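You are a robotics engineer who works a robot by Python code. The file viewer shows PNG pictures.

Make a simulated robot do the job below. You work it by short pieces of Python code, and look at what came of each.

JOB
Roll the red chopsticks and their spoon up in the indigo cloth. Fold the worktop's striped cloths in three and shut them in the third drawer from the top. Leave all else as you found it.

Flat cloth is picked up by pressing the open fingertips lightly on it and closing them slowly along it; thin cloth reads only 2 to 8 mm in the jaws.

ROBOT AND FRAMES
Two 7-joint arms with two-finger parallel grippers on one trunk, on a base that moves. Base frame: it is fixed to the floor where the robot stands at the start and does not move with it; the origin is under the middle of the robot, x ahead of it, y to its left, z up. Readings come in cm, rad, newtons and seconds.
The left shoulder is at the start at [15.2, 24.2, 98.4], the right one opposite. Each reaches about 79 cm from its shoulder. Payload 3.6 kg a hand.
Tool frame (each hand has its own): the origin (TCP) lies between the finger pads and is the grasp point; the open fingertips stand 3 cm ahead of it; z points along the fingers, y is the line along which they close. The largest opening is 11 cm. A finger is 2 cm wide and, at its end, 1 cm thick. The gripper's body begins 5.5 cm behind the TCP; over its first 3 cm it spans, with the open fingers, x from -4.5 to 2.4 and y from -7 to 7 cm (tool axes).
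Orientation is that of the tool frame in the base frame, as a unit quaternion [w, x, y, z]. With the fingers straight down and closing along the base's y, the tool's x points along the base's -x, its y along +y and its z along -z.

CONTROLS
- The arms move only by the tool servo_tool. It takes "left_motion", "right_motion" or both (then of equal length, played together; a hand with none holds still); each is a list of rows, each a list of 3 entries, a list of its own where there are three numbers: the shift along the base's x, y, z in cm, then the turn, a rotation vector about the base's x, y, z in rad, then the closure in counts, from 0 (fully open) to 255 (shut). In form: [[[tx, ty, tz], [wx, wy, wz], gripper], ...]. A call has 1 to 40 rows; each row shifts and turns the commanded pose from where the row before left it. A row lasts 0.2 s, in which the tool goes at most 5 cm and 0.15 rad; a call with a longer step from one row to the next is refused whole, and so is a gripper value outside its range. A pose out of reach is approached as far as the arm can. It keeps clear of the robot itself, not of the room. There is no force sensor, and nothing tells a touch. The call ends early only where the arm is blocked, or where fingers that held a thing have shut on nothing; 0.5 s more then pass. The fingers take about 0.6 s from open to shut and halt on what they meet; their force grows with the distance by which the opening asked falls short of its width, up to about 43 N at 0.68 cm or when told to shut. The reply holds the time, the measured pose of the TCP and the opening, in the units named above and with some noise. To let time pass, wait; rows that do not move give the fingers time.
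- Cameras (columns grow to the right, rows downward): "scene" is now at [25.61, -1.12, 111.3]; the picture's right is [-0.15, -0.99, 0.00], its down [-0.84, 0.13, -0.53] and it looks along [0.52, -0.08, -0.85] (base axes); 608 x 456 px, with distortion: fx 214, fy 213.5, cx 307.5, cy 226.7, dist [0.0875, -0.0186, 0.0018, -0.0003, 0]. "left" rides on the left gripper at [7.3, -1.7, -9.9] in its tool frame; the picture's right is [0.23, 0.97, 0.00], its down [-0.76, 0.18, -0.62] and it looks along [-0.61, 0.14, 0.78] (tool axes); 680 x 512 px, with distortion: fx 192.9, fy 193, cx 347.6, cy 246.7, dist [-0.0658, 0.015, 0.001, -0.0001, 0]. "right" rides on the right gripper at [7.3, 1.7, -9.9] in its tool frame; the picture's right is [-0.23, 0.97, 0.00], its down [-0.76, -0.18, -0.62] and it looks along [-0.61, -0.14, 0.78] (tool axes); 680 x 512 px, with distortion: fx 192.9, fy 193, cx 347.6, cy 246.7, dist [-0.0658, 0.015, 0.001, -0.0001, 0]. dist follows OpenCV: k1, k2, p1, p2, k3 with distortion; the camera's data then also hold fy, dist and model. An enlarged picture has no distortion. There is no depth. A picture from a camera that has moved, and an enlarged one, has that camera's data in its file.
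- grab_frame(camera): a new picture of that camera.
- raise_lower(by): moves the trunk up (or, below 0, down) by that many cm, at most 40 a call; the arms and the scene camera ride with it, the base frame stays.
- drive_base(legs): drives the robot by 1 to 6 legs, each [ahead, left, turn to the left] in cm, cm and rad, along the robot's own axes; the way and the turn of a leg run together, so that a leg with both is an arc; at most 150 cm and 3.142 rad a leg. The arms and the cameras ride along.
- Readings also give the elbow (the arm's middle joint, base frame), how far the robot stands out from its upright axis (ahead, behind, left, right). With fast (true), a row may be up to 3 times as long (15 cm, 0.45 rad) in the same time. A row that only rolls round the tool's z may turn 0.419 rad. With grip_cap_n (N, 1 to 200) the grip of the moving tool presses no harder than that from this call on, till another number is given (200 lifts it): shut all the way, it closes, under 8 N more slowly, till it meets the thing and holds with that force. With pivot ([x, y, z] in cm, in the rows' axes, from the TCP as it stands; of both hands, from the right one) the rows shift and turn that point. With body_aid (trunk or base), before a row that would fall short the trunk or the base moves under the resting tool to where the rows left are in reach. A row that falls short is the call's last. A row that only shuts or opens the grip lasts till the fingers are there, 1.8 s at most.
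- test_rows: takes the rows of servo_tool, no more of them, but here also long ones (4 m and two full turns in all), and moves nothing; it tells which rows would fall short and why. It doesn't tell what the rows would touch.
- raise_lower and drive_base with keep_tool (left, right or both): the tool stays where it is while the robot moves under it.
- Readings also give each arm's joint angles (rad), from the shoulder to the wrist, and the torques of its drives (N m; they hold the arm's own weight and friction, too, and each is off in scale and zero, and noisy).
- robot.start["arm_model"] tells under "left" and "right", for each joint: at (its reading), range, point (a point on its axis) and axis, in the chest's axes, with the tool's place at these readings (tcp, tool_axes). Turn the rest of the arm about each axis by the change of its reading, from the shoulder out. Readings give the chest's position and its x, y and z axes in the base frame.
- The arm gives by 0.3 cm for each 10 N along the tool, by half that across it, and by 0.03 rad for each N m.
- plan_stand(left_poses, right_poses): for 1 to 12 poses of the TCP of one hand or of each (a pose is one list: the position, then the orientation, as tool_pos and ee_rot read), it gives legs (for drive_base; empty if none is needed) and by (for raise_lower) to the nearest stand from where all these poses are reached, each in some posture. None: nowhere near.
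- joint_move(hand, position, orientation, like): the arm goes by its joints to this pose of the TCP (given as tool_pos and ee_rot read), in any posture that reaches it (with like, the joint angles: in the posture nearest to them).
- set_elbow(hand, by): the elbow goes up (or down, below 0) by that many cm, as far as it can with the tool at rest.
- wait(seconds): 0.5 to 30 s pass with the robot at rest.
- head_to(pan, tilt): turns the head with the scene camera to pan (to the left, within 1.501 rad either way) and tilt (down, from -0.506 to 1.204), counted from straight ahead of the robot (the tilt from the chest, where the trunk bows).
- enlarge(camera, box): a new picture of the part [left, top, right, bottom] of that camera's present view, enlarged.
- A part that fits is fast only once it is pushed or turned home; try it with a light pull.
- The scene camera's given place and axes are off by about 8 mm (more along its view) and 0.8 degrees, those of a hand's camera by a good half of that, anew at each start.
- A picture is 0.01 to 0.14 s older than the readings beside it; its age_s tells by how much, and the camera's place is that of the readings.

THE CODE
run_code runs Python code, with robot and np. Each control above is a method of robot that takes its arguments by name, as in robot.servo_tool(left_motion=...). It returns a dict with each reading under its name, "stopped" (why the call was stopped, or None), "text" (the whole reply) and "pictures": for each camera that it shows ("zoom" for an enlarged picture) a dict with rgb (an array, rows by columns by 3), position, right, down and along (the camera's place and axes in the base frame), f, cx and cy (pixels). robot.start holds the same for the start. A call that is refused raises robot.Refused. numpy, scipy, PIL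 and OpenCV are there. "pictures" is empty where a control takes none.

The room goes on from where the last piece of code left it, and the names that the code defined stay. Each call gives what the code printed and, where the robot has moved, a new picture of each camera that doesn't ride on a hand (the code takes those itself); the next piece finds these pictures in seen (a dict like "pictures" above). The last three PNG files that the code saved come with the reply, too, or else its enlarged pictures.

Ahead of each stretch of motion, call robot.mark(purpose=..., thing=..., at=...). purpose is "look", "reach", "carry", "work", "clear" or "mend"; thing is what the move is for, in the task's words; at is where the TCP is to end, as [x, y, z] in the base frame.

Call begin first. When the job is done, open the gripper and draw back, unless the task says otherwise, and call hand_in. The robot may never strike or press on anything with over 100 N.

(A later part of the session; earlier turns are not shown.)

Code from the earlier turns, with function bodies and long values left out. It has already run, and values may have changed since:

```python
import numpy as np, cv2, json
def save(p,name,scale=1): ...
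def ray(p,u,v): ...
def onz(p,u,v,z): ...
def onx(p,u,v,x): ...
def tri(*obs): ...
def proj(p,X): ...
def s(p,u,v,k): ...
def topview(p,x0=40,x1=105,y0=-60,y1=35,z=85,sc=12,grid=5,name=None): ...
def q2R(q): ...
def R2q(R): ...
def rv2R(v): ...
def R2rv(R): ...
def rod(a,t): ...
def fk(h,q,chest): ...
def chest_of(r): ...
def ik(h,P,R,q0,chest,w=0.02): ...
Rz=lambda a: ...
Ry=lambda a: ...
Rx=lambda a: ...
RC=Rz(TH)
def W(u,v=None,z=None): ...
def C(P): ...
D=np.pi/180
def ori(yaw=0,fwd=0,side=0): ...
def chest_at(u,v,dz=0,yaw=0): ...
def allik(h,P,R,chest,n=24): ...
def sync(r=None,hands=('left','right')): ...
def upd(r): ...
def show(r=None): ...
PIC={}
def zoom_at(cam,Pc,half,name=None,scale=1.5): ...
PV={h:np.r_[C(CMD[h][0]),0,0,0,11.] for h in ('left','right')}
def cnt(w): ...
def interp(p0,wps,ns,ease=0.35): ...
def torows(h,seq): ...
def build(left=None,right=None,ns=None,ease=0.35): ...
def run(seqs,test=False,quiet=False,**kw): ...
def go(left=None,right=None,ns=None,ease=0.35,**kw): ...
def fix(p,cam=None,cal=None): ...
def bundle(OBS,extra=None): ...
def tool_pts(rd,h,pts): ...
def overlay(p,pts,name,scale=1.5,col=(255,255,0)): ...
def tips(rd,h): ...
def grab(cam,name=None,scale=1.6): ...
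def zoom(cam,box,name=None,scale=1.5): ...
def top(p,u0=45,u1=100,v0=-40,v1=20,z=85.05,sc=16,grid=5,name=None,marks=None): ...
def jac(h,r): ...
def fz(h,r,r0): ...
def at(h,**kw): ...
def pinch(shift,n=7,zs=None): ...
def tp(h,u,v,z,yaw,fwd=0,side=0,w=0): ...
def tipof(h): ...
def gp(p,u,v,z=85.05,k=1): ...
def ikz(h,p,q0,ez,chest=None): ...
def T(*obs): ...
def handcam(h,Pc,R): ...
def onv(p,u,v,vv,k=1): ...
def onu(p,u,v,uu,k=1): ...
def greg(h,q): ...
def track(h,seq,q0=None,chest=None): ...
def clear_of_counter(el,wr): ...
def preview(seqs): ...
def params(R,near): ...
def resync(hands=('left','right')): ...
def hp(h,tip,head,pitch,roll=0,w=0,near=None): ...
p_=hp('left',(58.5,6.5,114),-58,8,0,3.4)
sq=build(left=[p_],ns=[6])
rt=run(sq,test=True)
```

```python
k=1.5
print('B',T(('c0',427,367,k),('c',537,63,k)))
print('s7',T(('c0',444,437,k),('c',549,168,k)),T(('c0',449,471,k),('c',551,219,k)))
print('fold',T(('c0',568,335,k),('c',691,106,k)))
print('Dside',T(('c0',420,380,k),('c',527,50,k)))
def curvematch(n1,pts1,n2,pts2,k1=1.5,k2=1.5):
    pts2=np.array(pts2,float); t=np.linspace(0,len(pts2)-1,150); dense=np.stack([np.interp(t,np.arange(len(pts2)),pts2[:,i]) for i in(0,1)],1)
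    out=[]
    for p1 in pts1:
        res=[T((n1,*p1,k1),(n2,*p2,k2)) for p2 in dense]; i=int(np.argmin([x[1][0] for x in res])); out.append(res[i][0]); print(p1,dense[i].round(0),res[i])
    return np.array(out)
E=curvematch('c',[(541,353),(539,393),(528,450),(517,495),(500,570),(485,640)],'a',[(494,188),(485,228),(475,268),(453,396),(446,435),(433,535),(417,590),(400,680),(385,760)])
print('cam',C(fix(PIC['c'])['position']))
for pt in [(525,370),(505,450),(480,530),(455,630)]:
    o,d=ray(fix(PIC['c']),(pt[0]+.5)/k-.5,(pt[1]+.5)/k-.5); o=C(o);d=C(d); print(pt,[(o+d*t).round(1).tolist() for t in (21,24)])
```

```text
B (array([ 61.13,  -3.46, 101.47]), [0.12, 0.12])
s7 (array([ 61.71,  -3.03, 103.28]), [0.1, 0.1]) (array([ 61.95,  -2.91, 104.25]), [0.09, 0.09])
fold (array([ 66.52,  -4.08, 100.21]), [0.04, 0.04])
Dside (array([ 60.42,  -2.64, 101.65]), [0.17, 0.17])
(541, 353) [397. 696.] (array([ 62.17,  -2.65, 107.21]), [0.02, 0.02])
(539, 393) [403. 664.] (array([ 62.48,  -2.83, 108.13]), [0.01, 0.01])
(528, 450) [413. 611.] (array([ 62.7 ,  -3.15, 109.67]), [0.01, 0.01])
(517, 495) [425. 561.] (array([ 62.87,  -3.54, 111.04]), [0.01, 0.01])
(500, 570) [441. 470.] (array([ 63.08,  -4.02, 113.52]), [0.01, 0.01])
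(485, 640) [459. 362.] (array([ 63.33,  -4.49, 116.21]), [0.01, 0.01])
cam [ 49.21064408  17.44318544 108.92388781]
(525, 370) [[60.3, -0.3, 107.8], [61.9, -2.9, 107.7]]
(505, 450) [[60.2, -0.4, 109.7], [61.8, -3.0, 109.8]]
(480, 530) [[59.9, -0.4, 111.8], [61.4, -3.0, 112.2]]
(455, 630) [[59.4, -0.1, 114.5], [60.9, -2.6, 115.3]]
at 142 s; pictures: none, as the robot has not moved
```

```python
hd=-55; dv_=np.array([np.cos(hd*D),np.sin(hd*D),0]); lf=np.array([-np.sin(hd*D),np.cos(hd*D),0])
w_=2.6; e0=np.array([63.05,-3.95,113.2])
ctr=e0+lf*(w_/2-0.3)
p_=hp('left',ctr-dv_*1.6,hd,8,0,w_)
sq=build(left=[p_],ns=[6]); preview(sq); rt=run(sq,test=True)
if 'every row is in reach' in rt['text']:
    r=run(sq)
    zoom_at('left',e0,110,'c'); zoom_at('scene',e0,70,'a'); overlay(PIC['c'],np.r_[tips(r,'left'),E@RC.T],'d.png')
```

```text
left q_end [ 2.31  0.78 -1.42  1.9   1.59 -0.57  0.64] elbow_end [ 38.  40. 107.] min clear 23.7 j5 range 1.59 2.01 j7 0.28 0.64 err 0.00 0.000
left rows 6 max step 2.08 cm 0.011 rad
every row is in reach
left rows 6 max step 2.08 cm 0.011 rad
t 144.0 stopped None
  left uvz [ 61.22   0.4  114.01] err [-0.03  0.03  0.04] rot [ 0.005  0.002 -0.001] w 2.56 q [2.34, 0.78, -1.45, 1.9, 1.61, -0.55, 0.63] tau [12.97, -0.56, 6.46, -2.27, -0.35, 0.62, -0.03]
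  right uvz [ 60.39  -6.39 126.8 ] err [0.02 0.01 0.06] rot [-0.004 -0.003  0.003] w 0.2 q [2.72, 0.23, -1.34, 0.99, -1.85, 1.81, 1.72] tau [12.05, 0.94, 3.21, -1.07, -0.1, -0.84, 0.37]
at 144 s; pictures: scene, c.png, a.png, d.png
```

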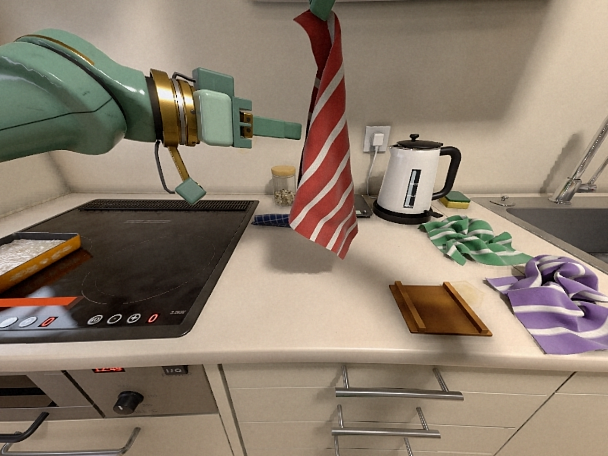

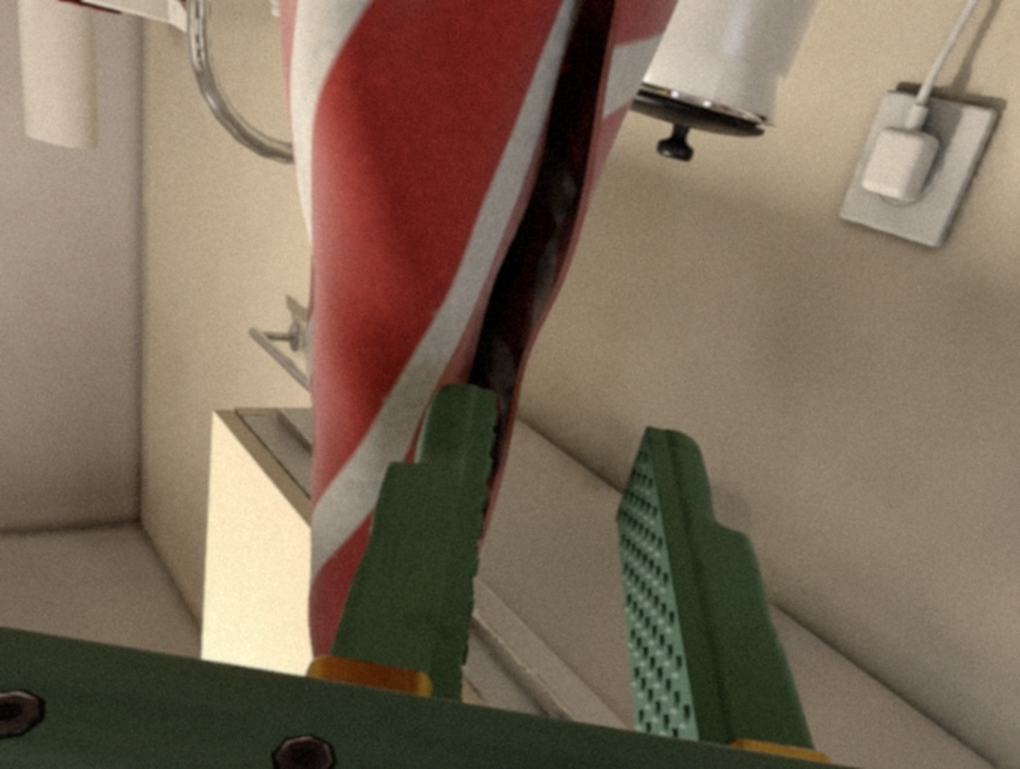

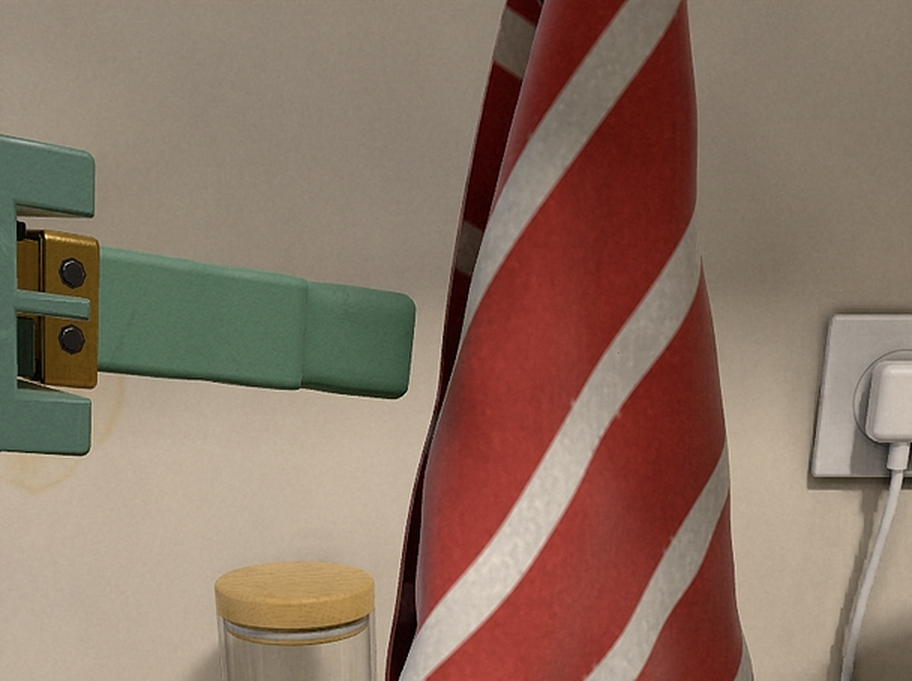

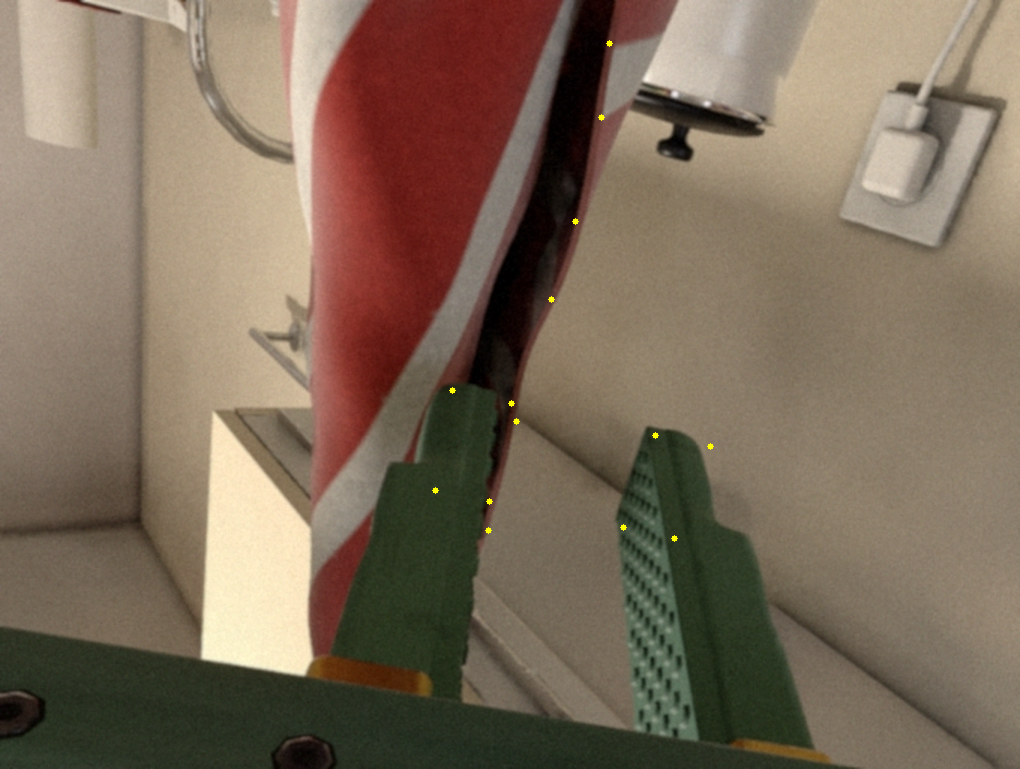

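```python
t0_=ctr-dv_*1.6
d2=np.array([np.cos(-60*D),np.sin(-60*D),0])
t1_=t0_+lf*.25+dv_*1.4; t2_=t1_+d2*2.3; t3_=t2_-lf*0.75
sq=build(left=[hp('left',t1_,hd,8,0,w_),hp('left',t2_,hd-3,8,0,w_),hp('left',t3_,hd-3,8,0,1.2)],ns=[3,4,3])
r=run(sq)
zoom_at('left',e0,130,'c'); zoom_at('scene',e0-[0,0,4],110,'a');
```

```text
left rows 10 max step 0.70 cm 0.018 rad
t 146.3 stopped None
  left uvz [ 62.84  -2.92 114.03] err [-0.08  0.05  0.06] rot [ 0.001  0.003 -0.003] w 1.24 q [2.32, 0.67, -1.45, 1.78, 1.69, -0.51, 0.5] tau [14.26, 0.24, 6.62, -2.22, -0.28, 0.73, 0.07]
  right uvz [ 60.39  -6.4  126.8 ] err [0.02 0.   0.06] rot [-0.004 -0.003  0.003] w 0.2 q [2.72, 0.23, -1.34, 0.99, -1.85, 1.81, 1.71] tau [12.52, 0.74, 3.15, -1.12, -0.11, -0.82, 0.37]
at 147 s; pictures: scene, c.png, a.png
```

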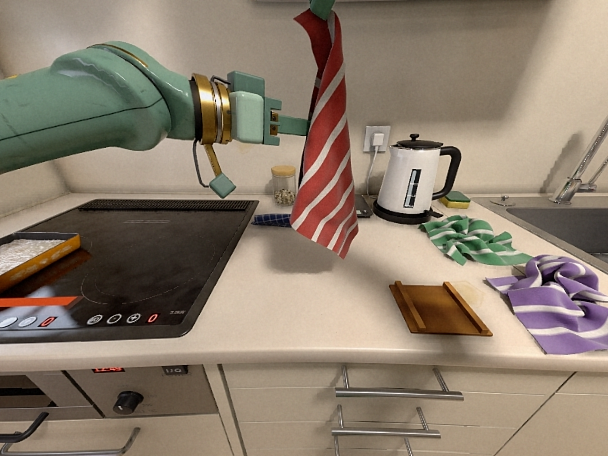

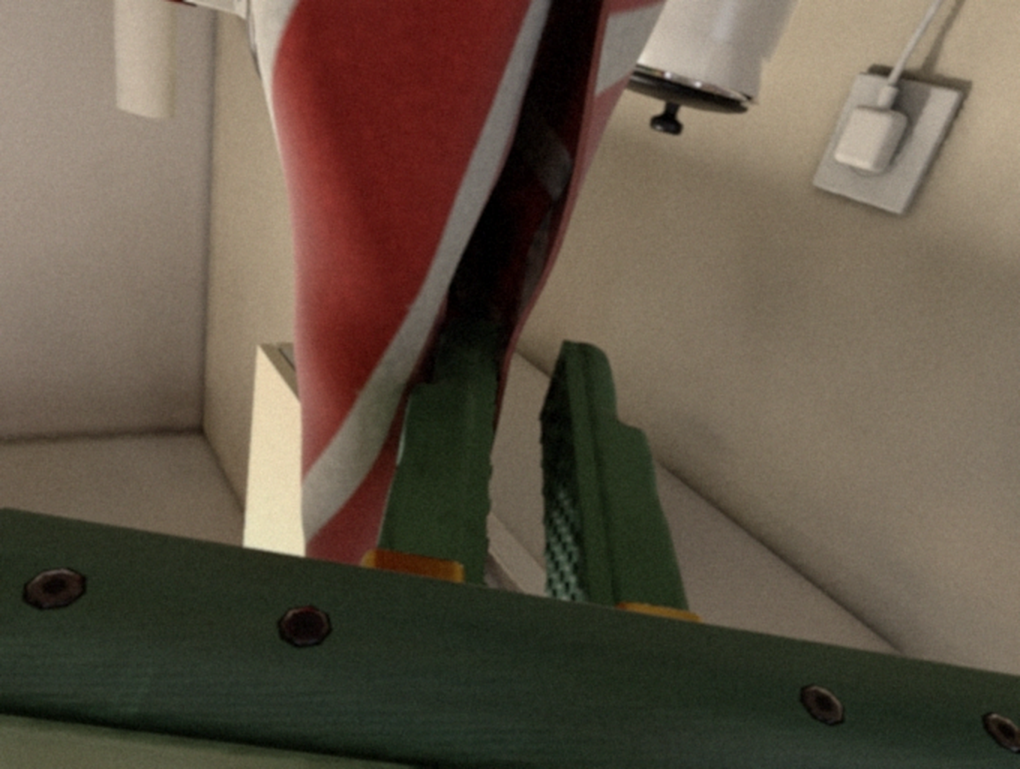

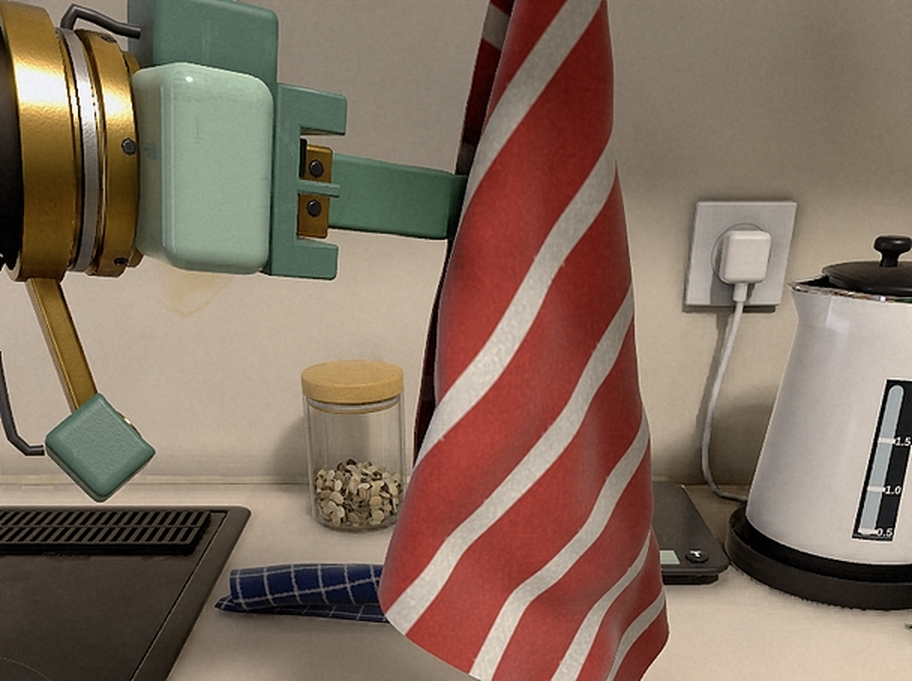

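```python
robot.mark(purpose='work',thing='red striped cloth, slide down the edge to the second corner',at=W(61.5,-2,104).tolist())
sq=build(left=[hp('left',(64.6,-4.3,108.5),-44,8,0,1.2),hp('left',(64.2,-3.4,104.3),-30,8,0,1.2)],ns=[5,5]); preview(sq); rt=run(sq,test=True)
if 'every row is in reach' in rt['text']:
    r=run(sq)
    zoom_at('left',(63.5,-3.2,103.5),130,'c'); zoom_at('scene',(62,-3,104),80,'a');
```

```text
left q_end [ 2.08  0.61 -1.38  2.15  0.84 -1.27  1.66] elbow_end [ 42.  36. 102.] min clear 17.7 j5 range 0.84 1.56 j7 0.62 1.66 err 0.00 0.000
left rows 10 max step 1.15 cm 0.059 rad
every row is in reach
left rows 10 max step 1.15 cm 0.059 rad
t 149.1 stopped None
  left uvz [ 61.56  -1.86 105.1 ] err [-0.07  0.05  0.03] rot [-0.004 -0.003 -0.   ] w 1.24 q [2.16, 0.62, -1.47, 2.15, 0.82, -1.24, 1.73] tau [12.17, -0.42, 7.17, -1.72, -0.86, -0.15, 0.0]
  right uvz [ 60.41  -6.42 126.8 ] err [ 0.04 -0.01  0.06] rot [-0.004 -0.003  0.003] w 0.2 q [2.72, 0.23, -1.34, 0.99, -1.85, 1.81, 1.71] tau [12.11, 0.91, 3.18, -0.81, -0.12, -0.9, 0.43]
at 149 s; pictures: scene, c.png, a.png
```

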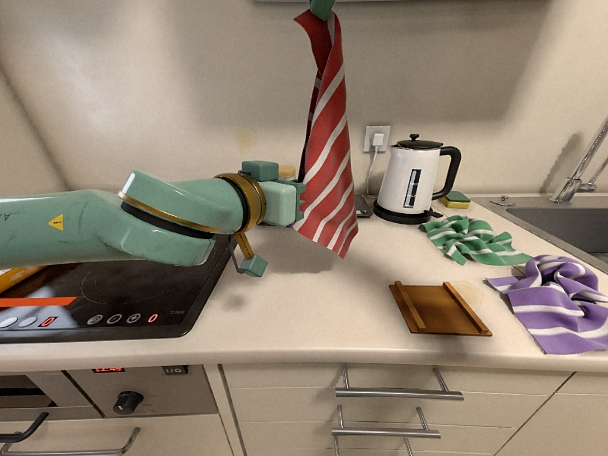

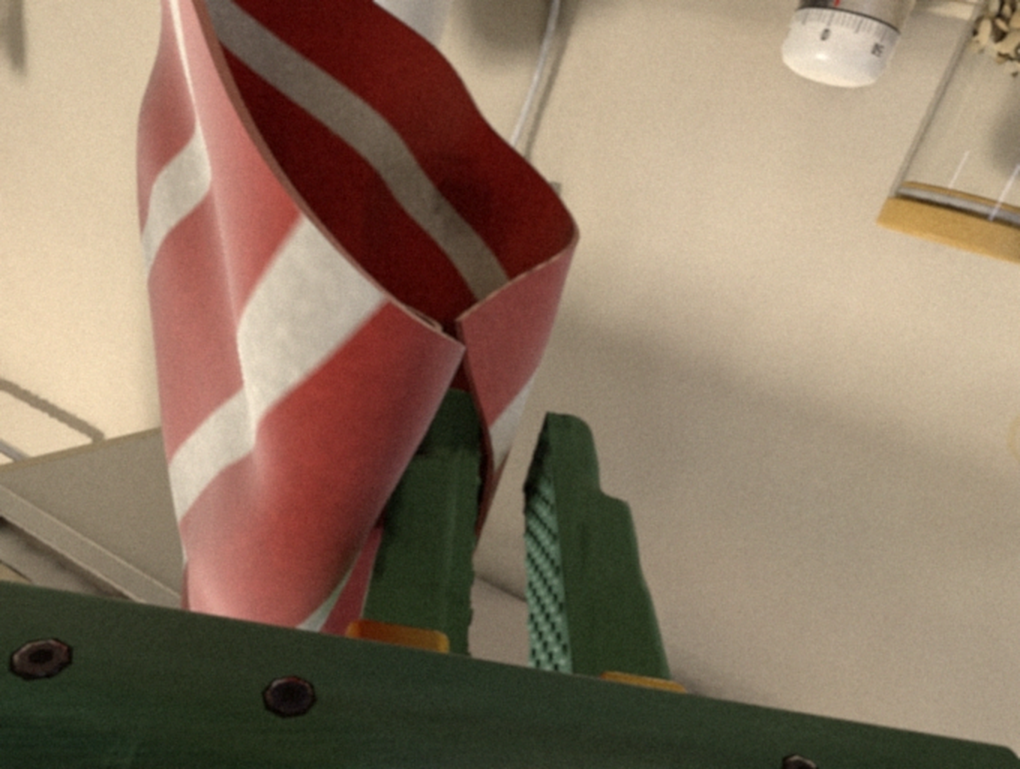

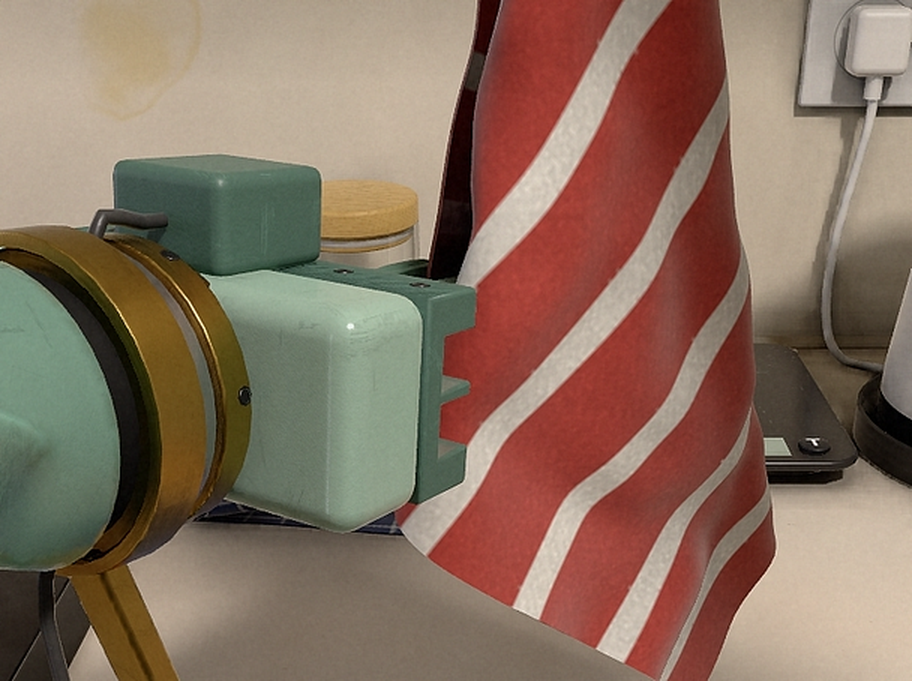

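```python
c=PIC['c']; Rl=ori(*PV['left'][3:6]); Pl=W(PV['left'][:3])
for uv,z in [((456,320),101.5),((490,425),103.3),((497,470),104.25)]:
    X=gp(c,*uv,z,1.5); print(X,(Rl.T@(W(X)-Pl)).round(2))
```

```text
[ 60.35  -3.18 101.5 ] [ 3.6  -1.73  0.03]
[ 61.6   -2.81 103.3 ] [ 1.69 -0.79  0.67]
[ 62.08  -2.69 104.25] [ 0.7  -0.45  0.89]
at 149 s; pictures: none, as the robot has not moved
```

```python
robot.mark(purpose='work',thing='red striped cloth, grip the second corner',at=W(61.5,-2,104.2).tolist())
r=go(left=[hp('left',(64.0,-3.45,103.45),-29,8,0,1.2)],ns=[2],quiet=True)
r=go(left=[at('left',w=0)],ns=[1])
zoom_at('left',(63.5,-3.2,103.5),130,'c');
Lw=[tp('left',64,4.5,110,-45,62,-22),tp('left',64,9.6,118.5,-90,45,-10)]
Rw=[tp('right',63,-9.5,122.5,-178,42,20),tp('right',64,-13.9,118.5,-90,45,10)]
sq=build(left=Lw,right=Rw,ns=[12,12],ease=.6); preview(sq)
# twist check
qs=None
for a_,b_ in zip(np.r_[[PV['right']],sq['right']],np.r_[[PV['left']],sq['left']]):
    q_=np.array(R2q(ori(*a_[3:6]).T@ori(*b_[3:6])))
    if qs is None: q_*=np.sign(q_[0]); print('start',q_.round(2))
    elif q_@qs<0: q_=-q_
    qs=q_
print('end',qs.round(2)); rt=run(sq,test=True)
```

```text
left rows 1 max step 0.00 cm 0.000 rad
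t 150.8 stopped None
  left uvz [ 61.35  -2.02 104.22] err [-0.05 -0.01  0.  ] rot [ 0.006 -0.001 -0.002] w 0.18 q [2.14, 0.61, -1.47, 2.17, 0.81, -1.28, 1.75] tau [12.97, 0.22, 6.7, -1.66, -0.86, -0.13, -0.02]
  right uvz [ 60.39  -6.4  126.8 ] err [0.02 0.   0.06] rot [-0.004 -0.003  0.003] w 0.2 q [2.72, 0.23, -1.34, 0.99, -1.85, 1.81, 1.71] tau [12.42, 0.63, 3.06, -1.07, -0.1, -0.82, 0.4]
left q_end [ 2.71  0.54 -1.48  1.42  2.23 -1.83 -0.11] elbow_end [ 36.  34. 118.] min clear 19.7 j5 range 0.84 2.23 j7 -0.11 1.72 err 0.00 0.000
right q_end [ 2.83  0.46 -1.68  1.42 -1.87  1.65 -1.13] elbow_end [ 34. -39. 121.] min clear 36.3 j5 range -1.87 -1.84 j7 -1.13 1.64 err 0.00 0.000
start [0.53 0.57 0.06 0.63]
end [-0.98  0.    0.17  0.  ]
left rows 24 max step 1.01 cm 0.074 rad
right rows 24 max step 0.54 cm 0.147 rad
every row is in reach
at 152 s; pictures: scene, c.png
```

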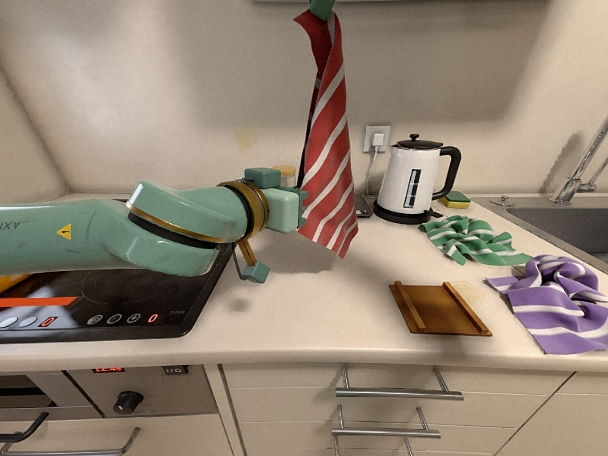

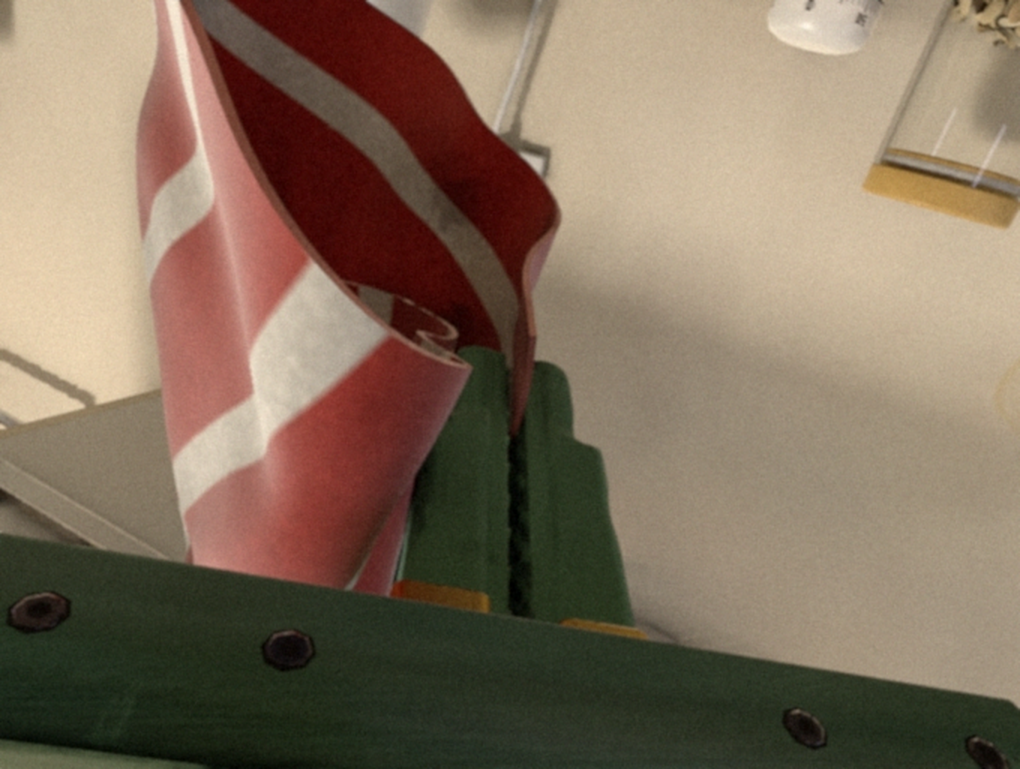

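```python
grab('right','a'); zoom('right',[250,90,450,240],'b'); zoom('scene',[270,0,380,82],'c')
```

```text
at 152 s; pictures: a.png, b.png, c.png
```

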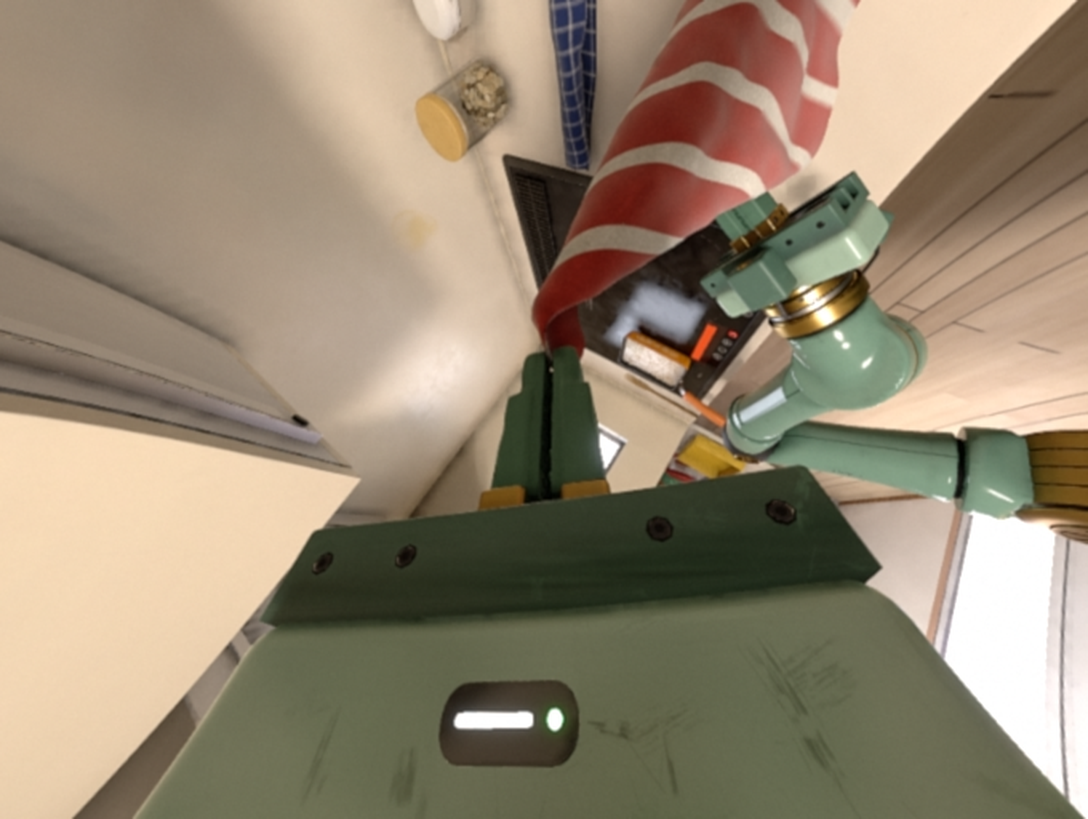

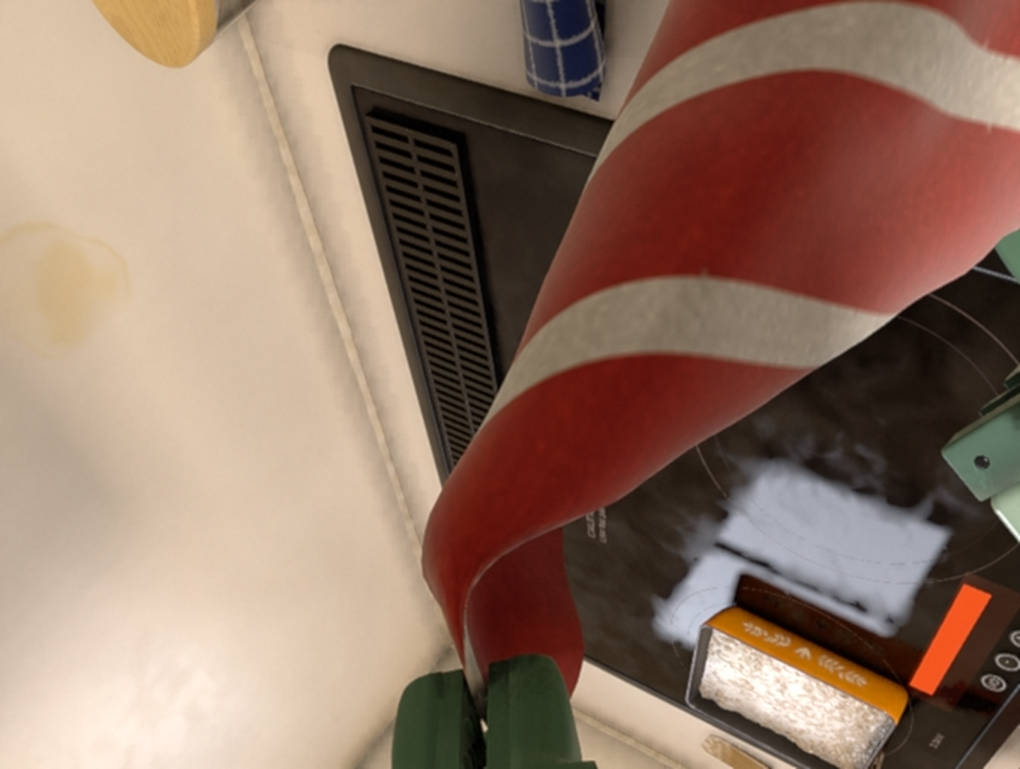

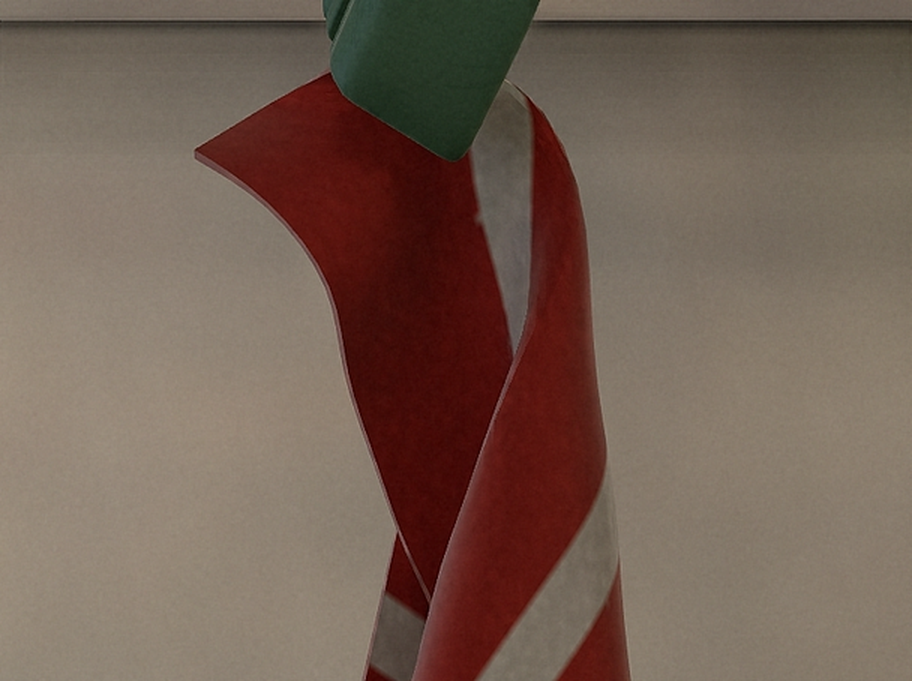

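```python
robot.mark(purpose='work',thing='red striped cloth, spread it between the hands',at=W(Rw[-1][:3]).tolist())
r=run(sq); r=upd(robot.wait(seconds=0.8))
zoom_at('scene',(64,-2,104),170,'a'); grab('right','b'); grab('left','c')
```

```text
left rows 24 max step 1.01 cm 0.074 rad
right rows 24 max step 0.54 cm 0.147 rad
t 156.9 stopped None
  left uvz [ 61.84  10.08 121.1 ] err [-0.08 -0.04  0.16] rot [-0.     0.001  0.001] w 0.18 q [2.71, 0.53, -1.45, 1.42, 2.23, -1.86, -0.1] tau [12.43, -0.13, 4.6, -2.66, -0.74, -0.02, -0.03]
  right uvz [ 61.87 -14.43 120.29] err [-0.04 -0.01  0.05] rot [-0.001  0.003 -0.001] w 0.2 q [2.77, 0.46, -1.57, 1.41, -1.98, 1.75, -1.16] tau [11.97, -0.78, 3.52, -2.63, -0.66, -0.67, 0.41]
at 159 s; pictures: scene, a.png, b.png, c.png
```

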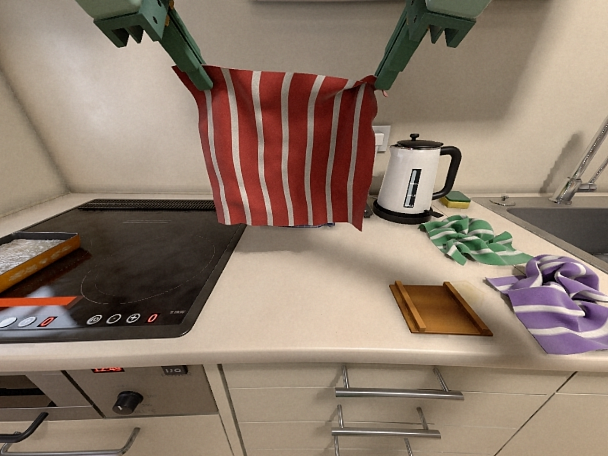

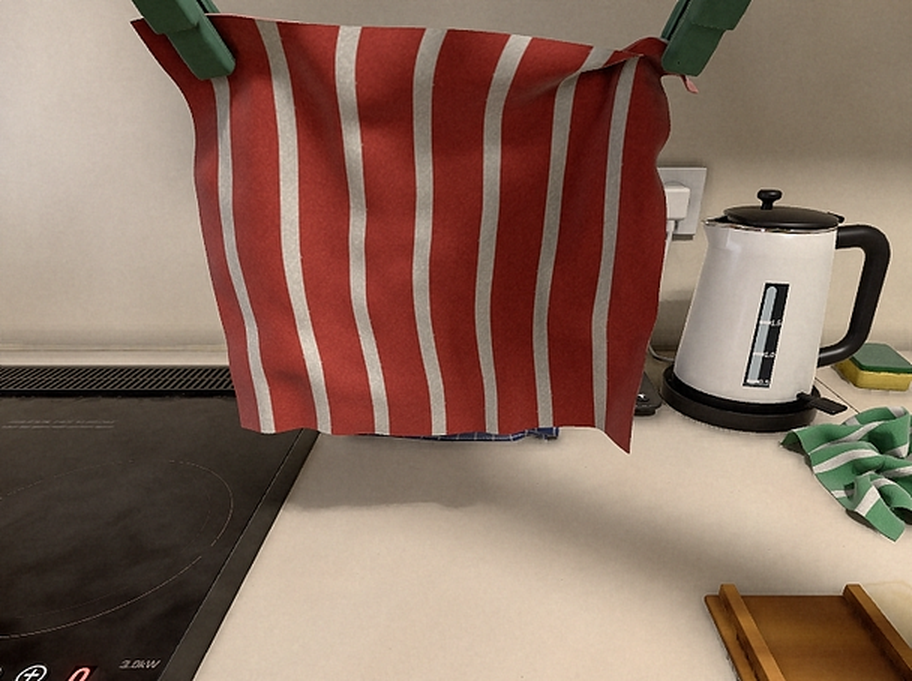

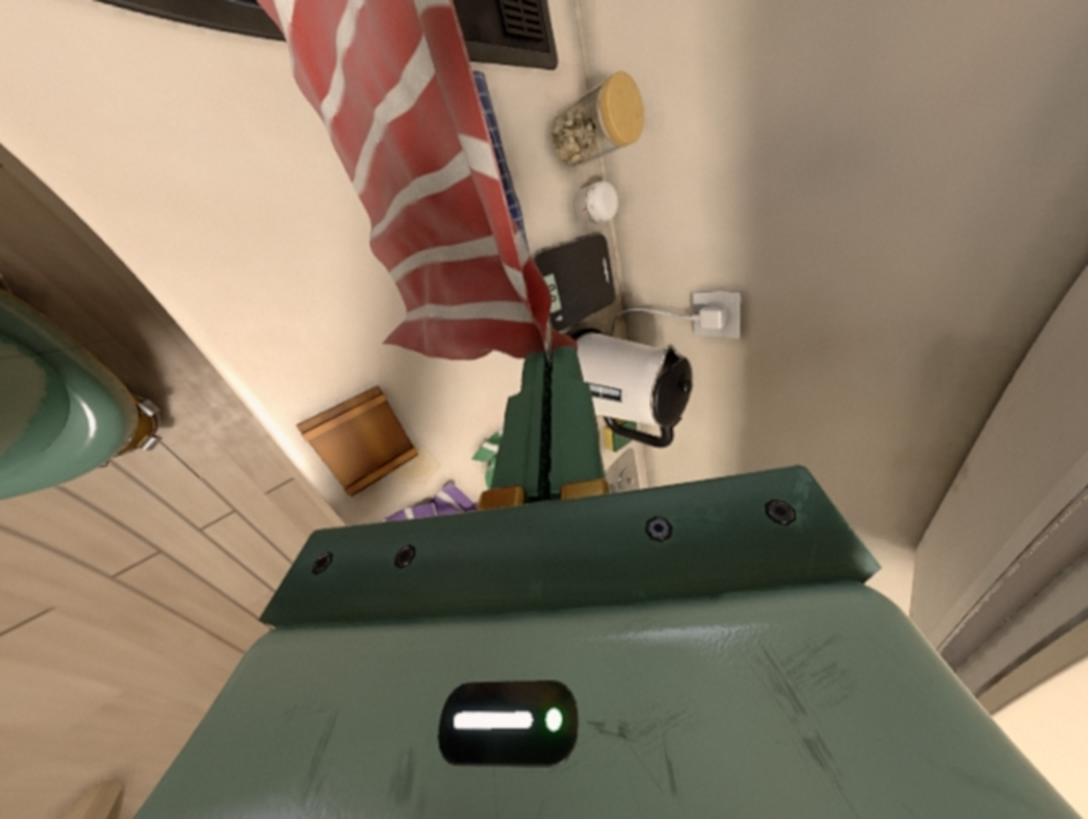

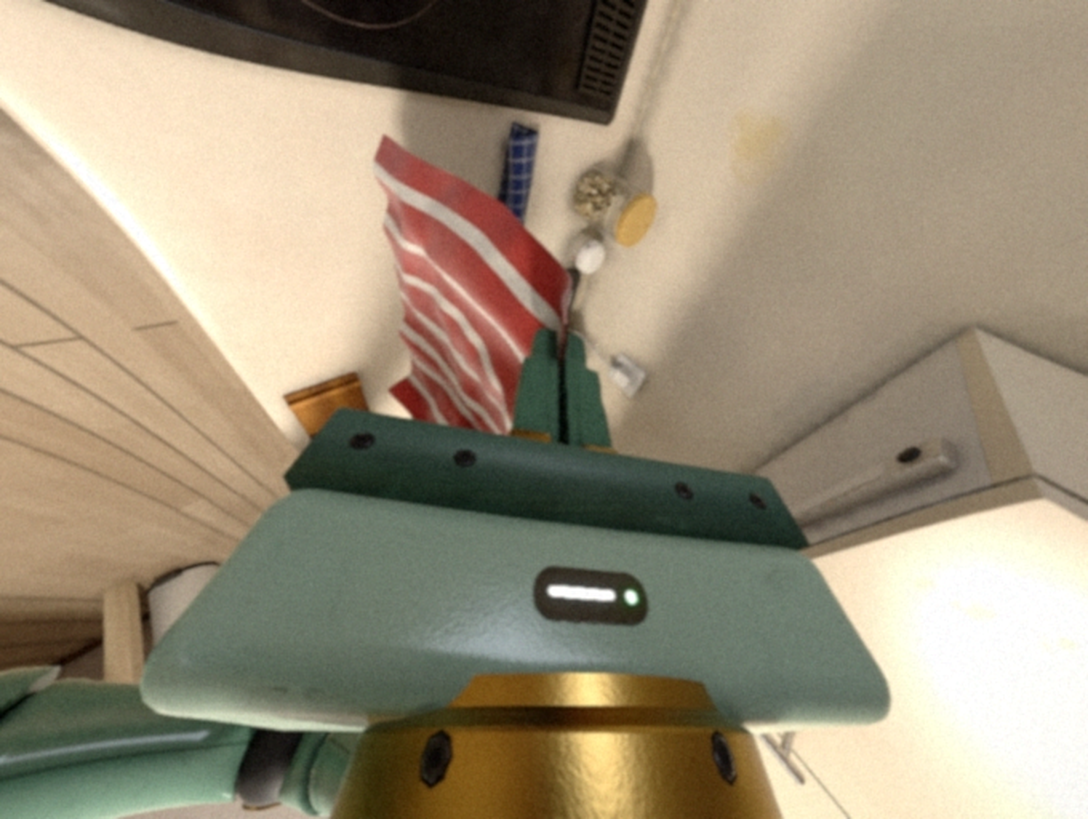

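```python
print('BL',T(('a',241,427,1.5),('c',385,135,1.6)))
print('BR',T(('a',629,453,1.5),('b',384,342,1.6)))
print('s1 bottom',T(('a',601,429,1.5),('b',406,316,1.6)),'s7',T(('a',268,433,1.5),('c',375,167,1.6)))
print(tipof('left'),tipof('right'))
a=PIC['a']
print([onu(a,u,v,63.3,1.5) for u,v in [(131,21),(265,20),(349,27),(436,30),(520,36),(600,48)]])
zoom('scene',[150,40,270,130],'d'); zoom('scene',[310,40,430,130],'e'); zoom_at('right',tipof('right'),70,'f')
```

```text
BL (array([65.27, 13.17, 96.41]), [0.14, 0.14])
BR (array([ 61.1 , -13.51,  96.67]), [0.03, 0.03])
s1 bottom (array([ 63.93, -12.07,  96.94]), [0.1, 0.1]) s7 (array([64.27, 10.99, 96.41]), [0.05, 0.05])
[ 64.    9.6 118.5] [ 64.  -13.9 118.5]
[array([ 63.3,  13.3, 119.9]), array([ 63.3,   6.7, 120. ]), array([ 63.3,   2.6, 119.7]), array([ 63.3,  -1.7, 119.6]), array([ 63.3,  -5.9, 119.4]), array([ 63.3,  -9.9, 118.9])]
at 159 s; pictures: d.png, e.png, f.png
```

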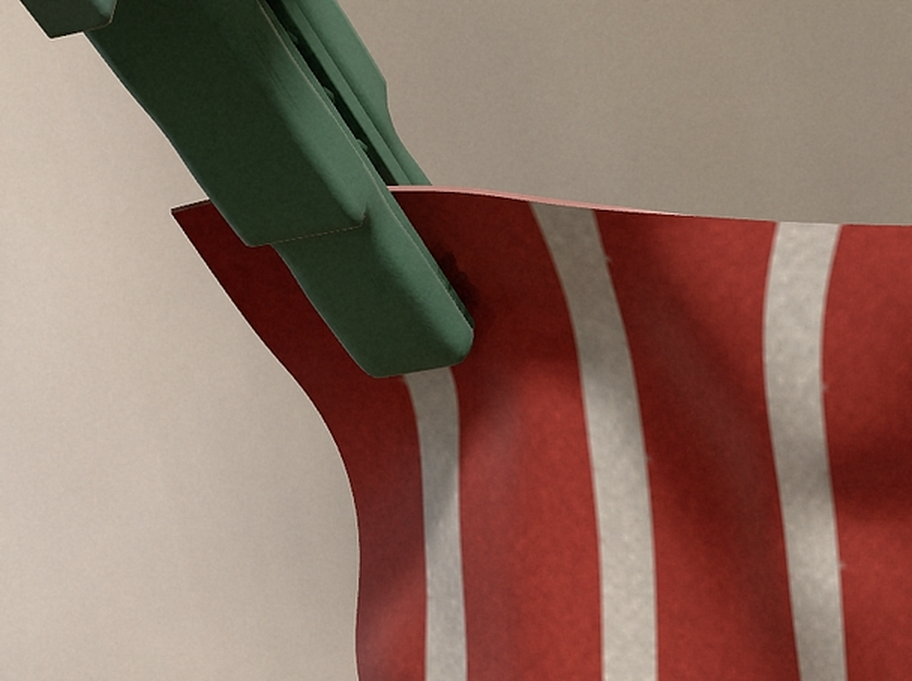

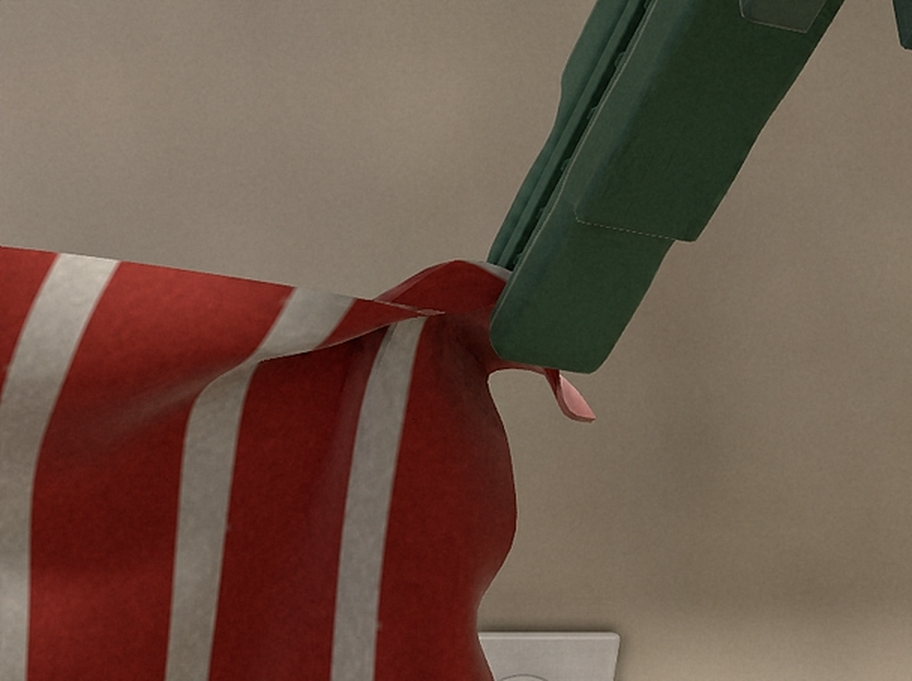

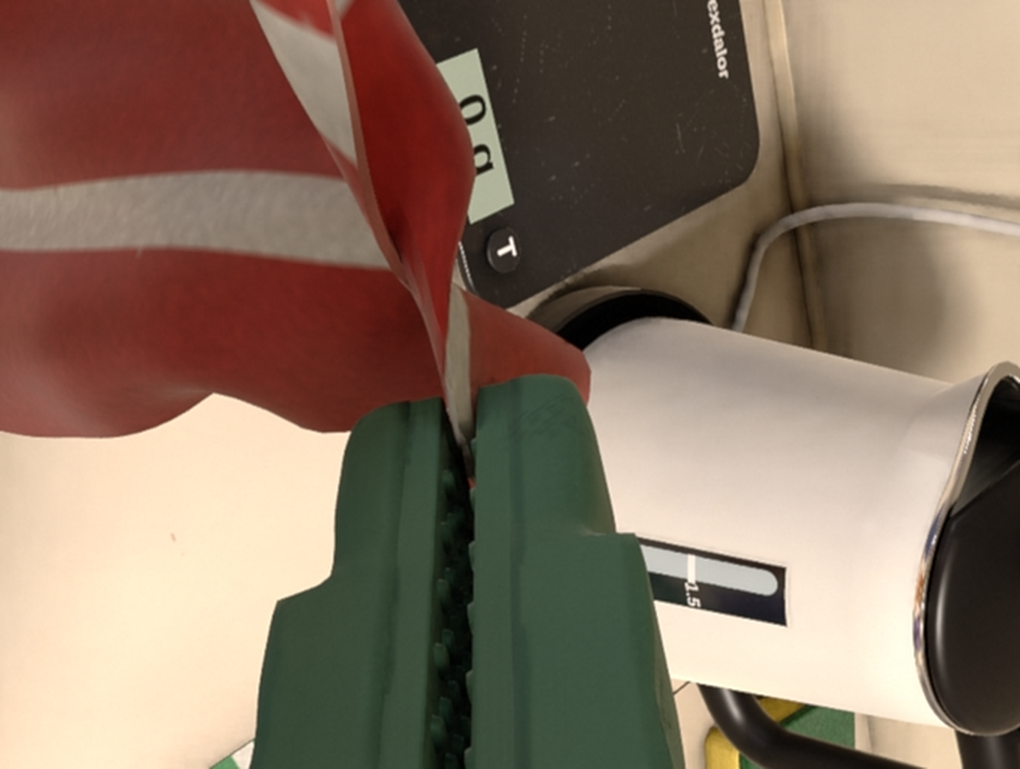

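```python
vL,vR=9.1,-15.5
Lw=[tp('left',72.5,vL,114.5,-90,47,-4),tp('left',79.3,vL,108.6,-90,45,0)]
Rw=[tp('right',72,vR,114.8,-90,47,0),tp('right',78.6,vR,109.0,-90,45,-4)]
sq=build(left=Lw,right=Rw,ns=[5,6],ease=.1); preview(sq); rt=run(sq,test=True)
if 'every row is in reach' in rt['text']:
    robot.mark(purpose='carry',thing='red striped cloth, to the free worktop',at=W(Rw[-1][:3]).tolist())
    r=run(sq); r=upd(robot.wait(seconds=0.5))
    zoom_at('scene',(79,-3,97),120,'a'); grab('right','b'); grab('left','c')
```

```text
left q_end [ 2.44  0.26 -1.54  0.95  1.84 -1.63 -0.37] elbow_end [ 43.  25. 113.] min clear 27.6 j5 range 1.84 2.20 j7 -0.37 -0.11 err 0.00 0.000
right q_end [ 2.53  0.2  -1.75  0.96 -2.13  1.58 -1.24] elbow_end [ 42. -31. 115.] min clear 29.9 j5 range -2.13 -2.00 j7 -1.24 -1.16 err 0.00 0.000
left rows 11 max step 2.39 cm 0.029 rad
right rows 11 max step 2.25 cm 0.048 rad
every row is in reach
left rows 11 max step 2.39 cm 0.029 rad
right rows 11 max step 2.25 cm 0.048 rad
t 161.6 stopped None
  left uvz [ 77.15   8.99 111.11] err [-0.03 -0.11  0.04] rot [ 0.002  0.002 -0.003] w 0.18 q [2.42, 0.26, -1.5, 0.96, 1.83, -1.66, -0.36] tau [16.4, 2.92, 4.1, -2.1, -1.23, -0.38, -0.05]
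  right uvz [ 76.51 -15.2  110.76] err [ 0.03  0.09 -0.01] rot [0.001 0.002 0.007] w 0.2 q [2.54, 0.2, -1.75, 0.96, -2.12, 1.58, -1.24] tau [16.44, 3.08, 2.51, -2.41, -1.17, -0.63, 0.41]
at 163 s; pictures: scene, a.png, b.png, c.png
```

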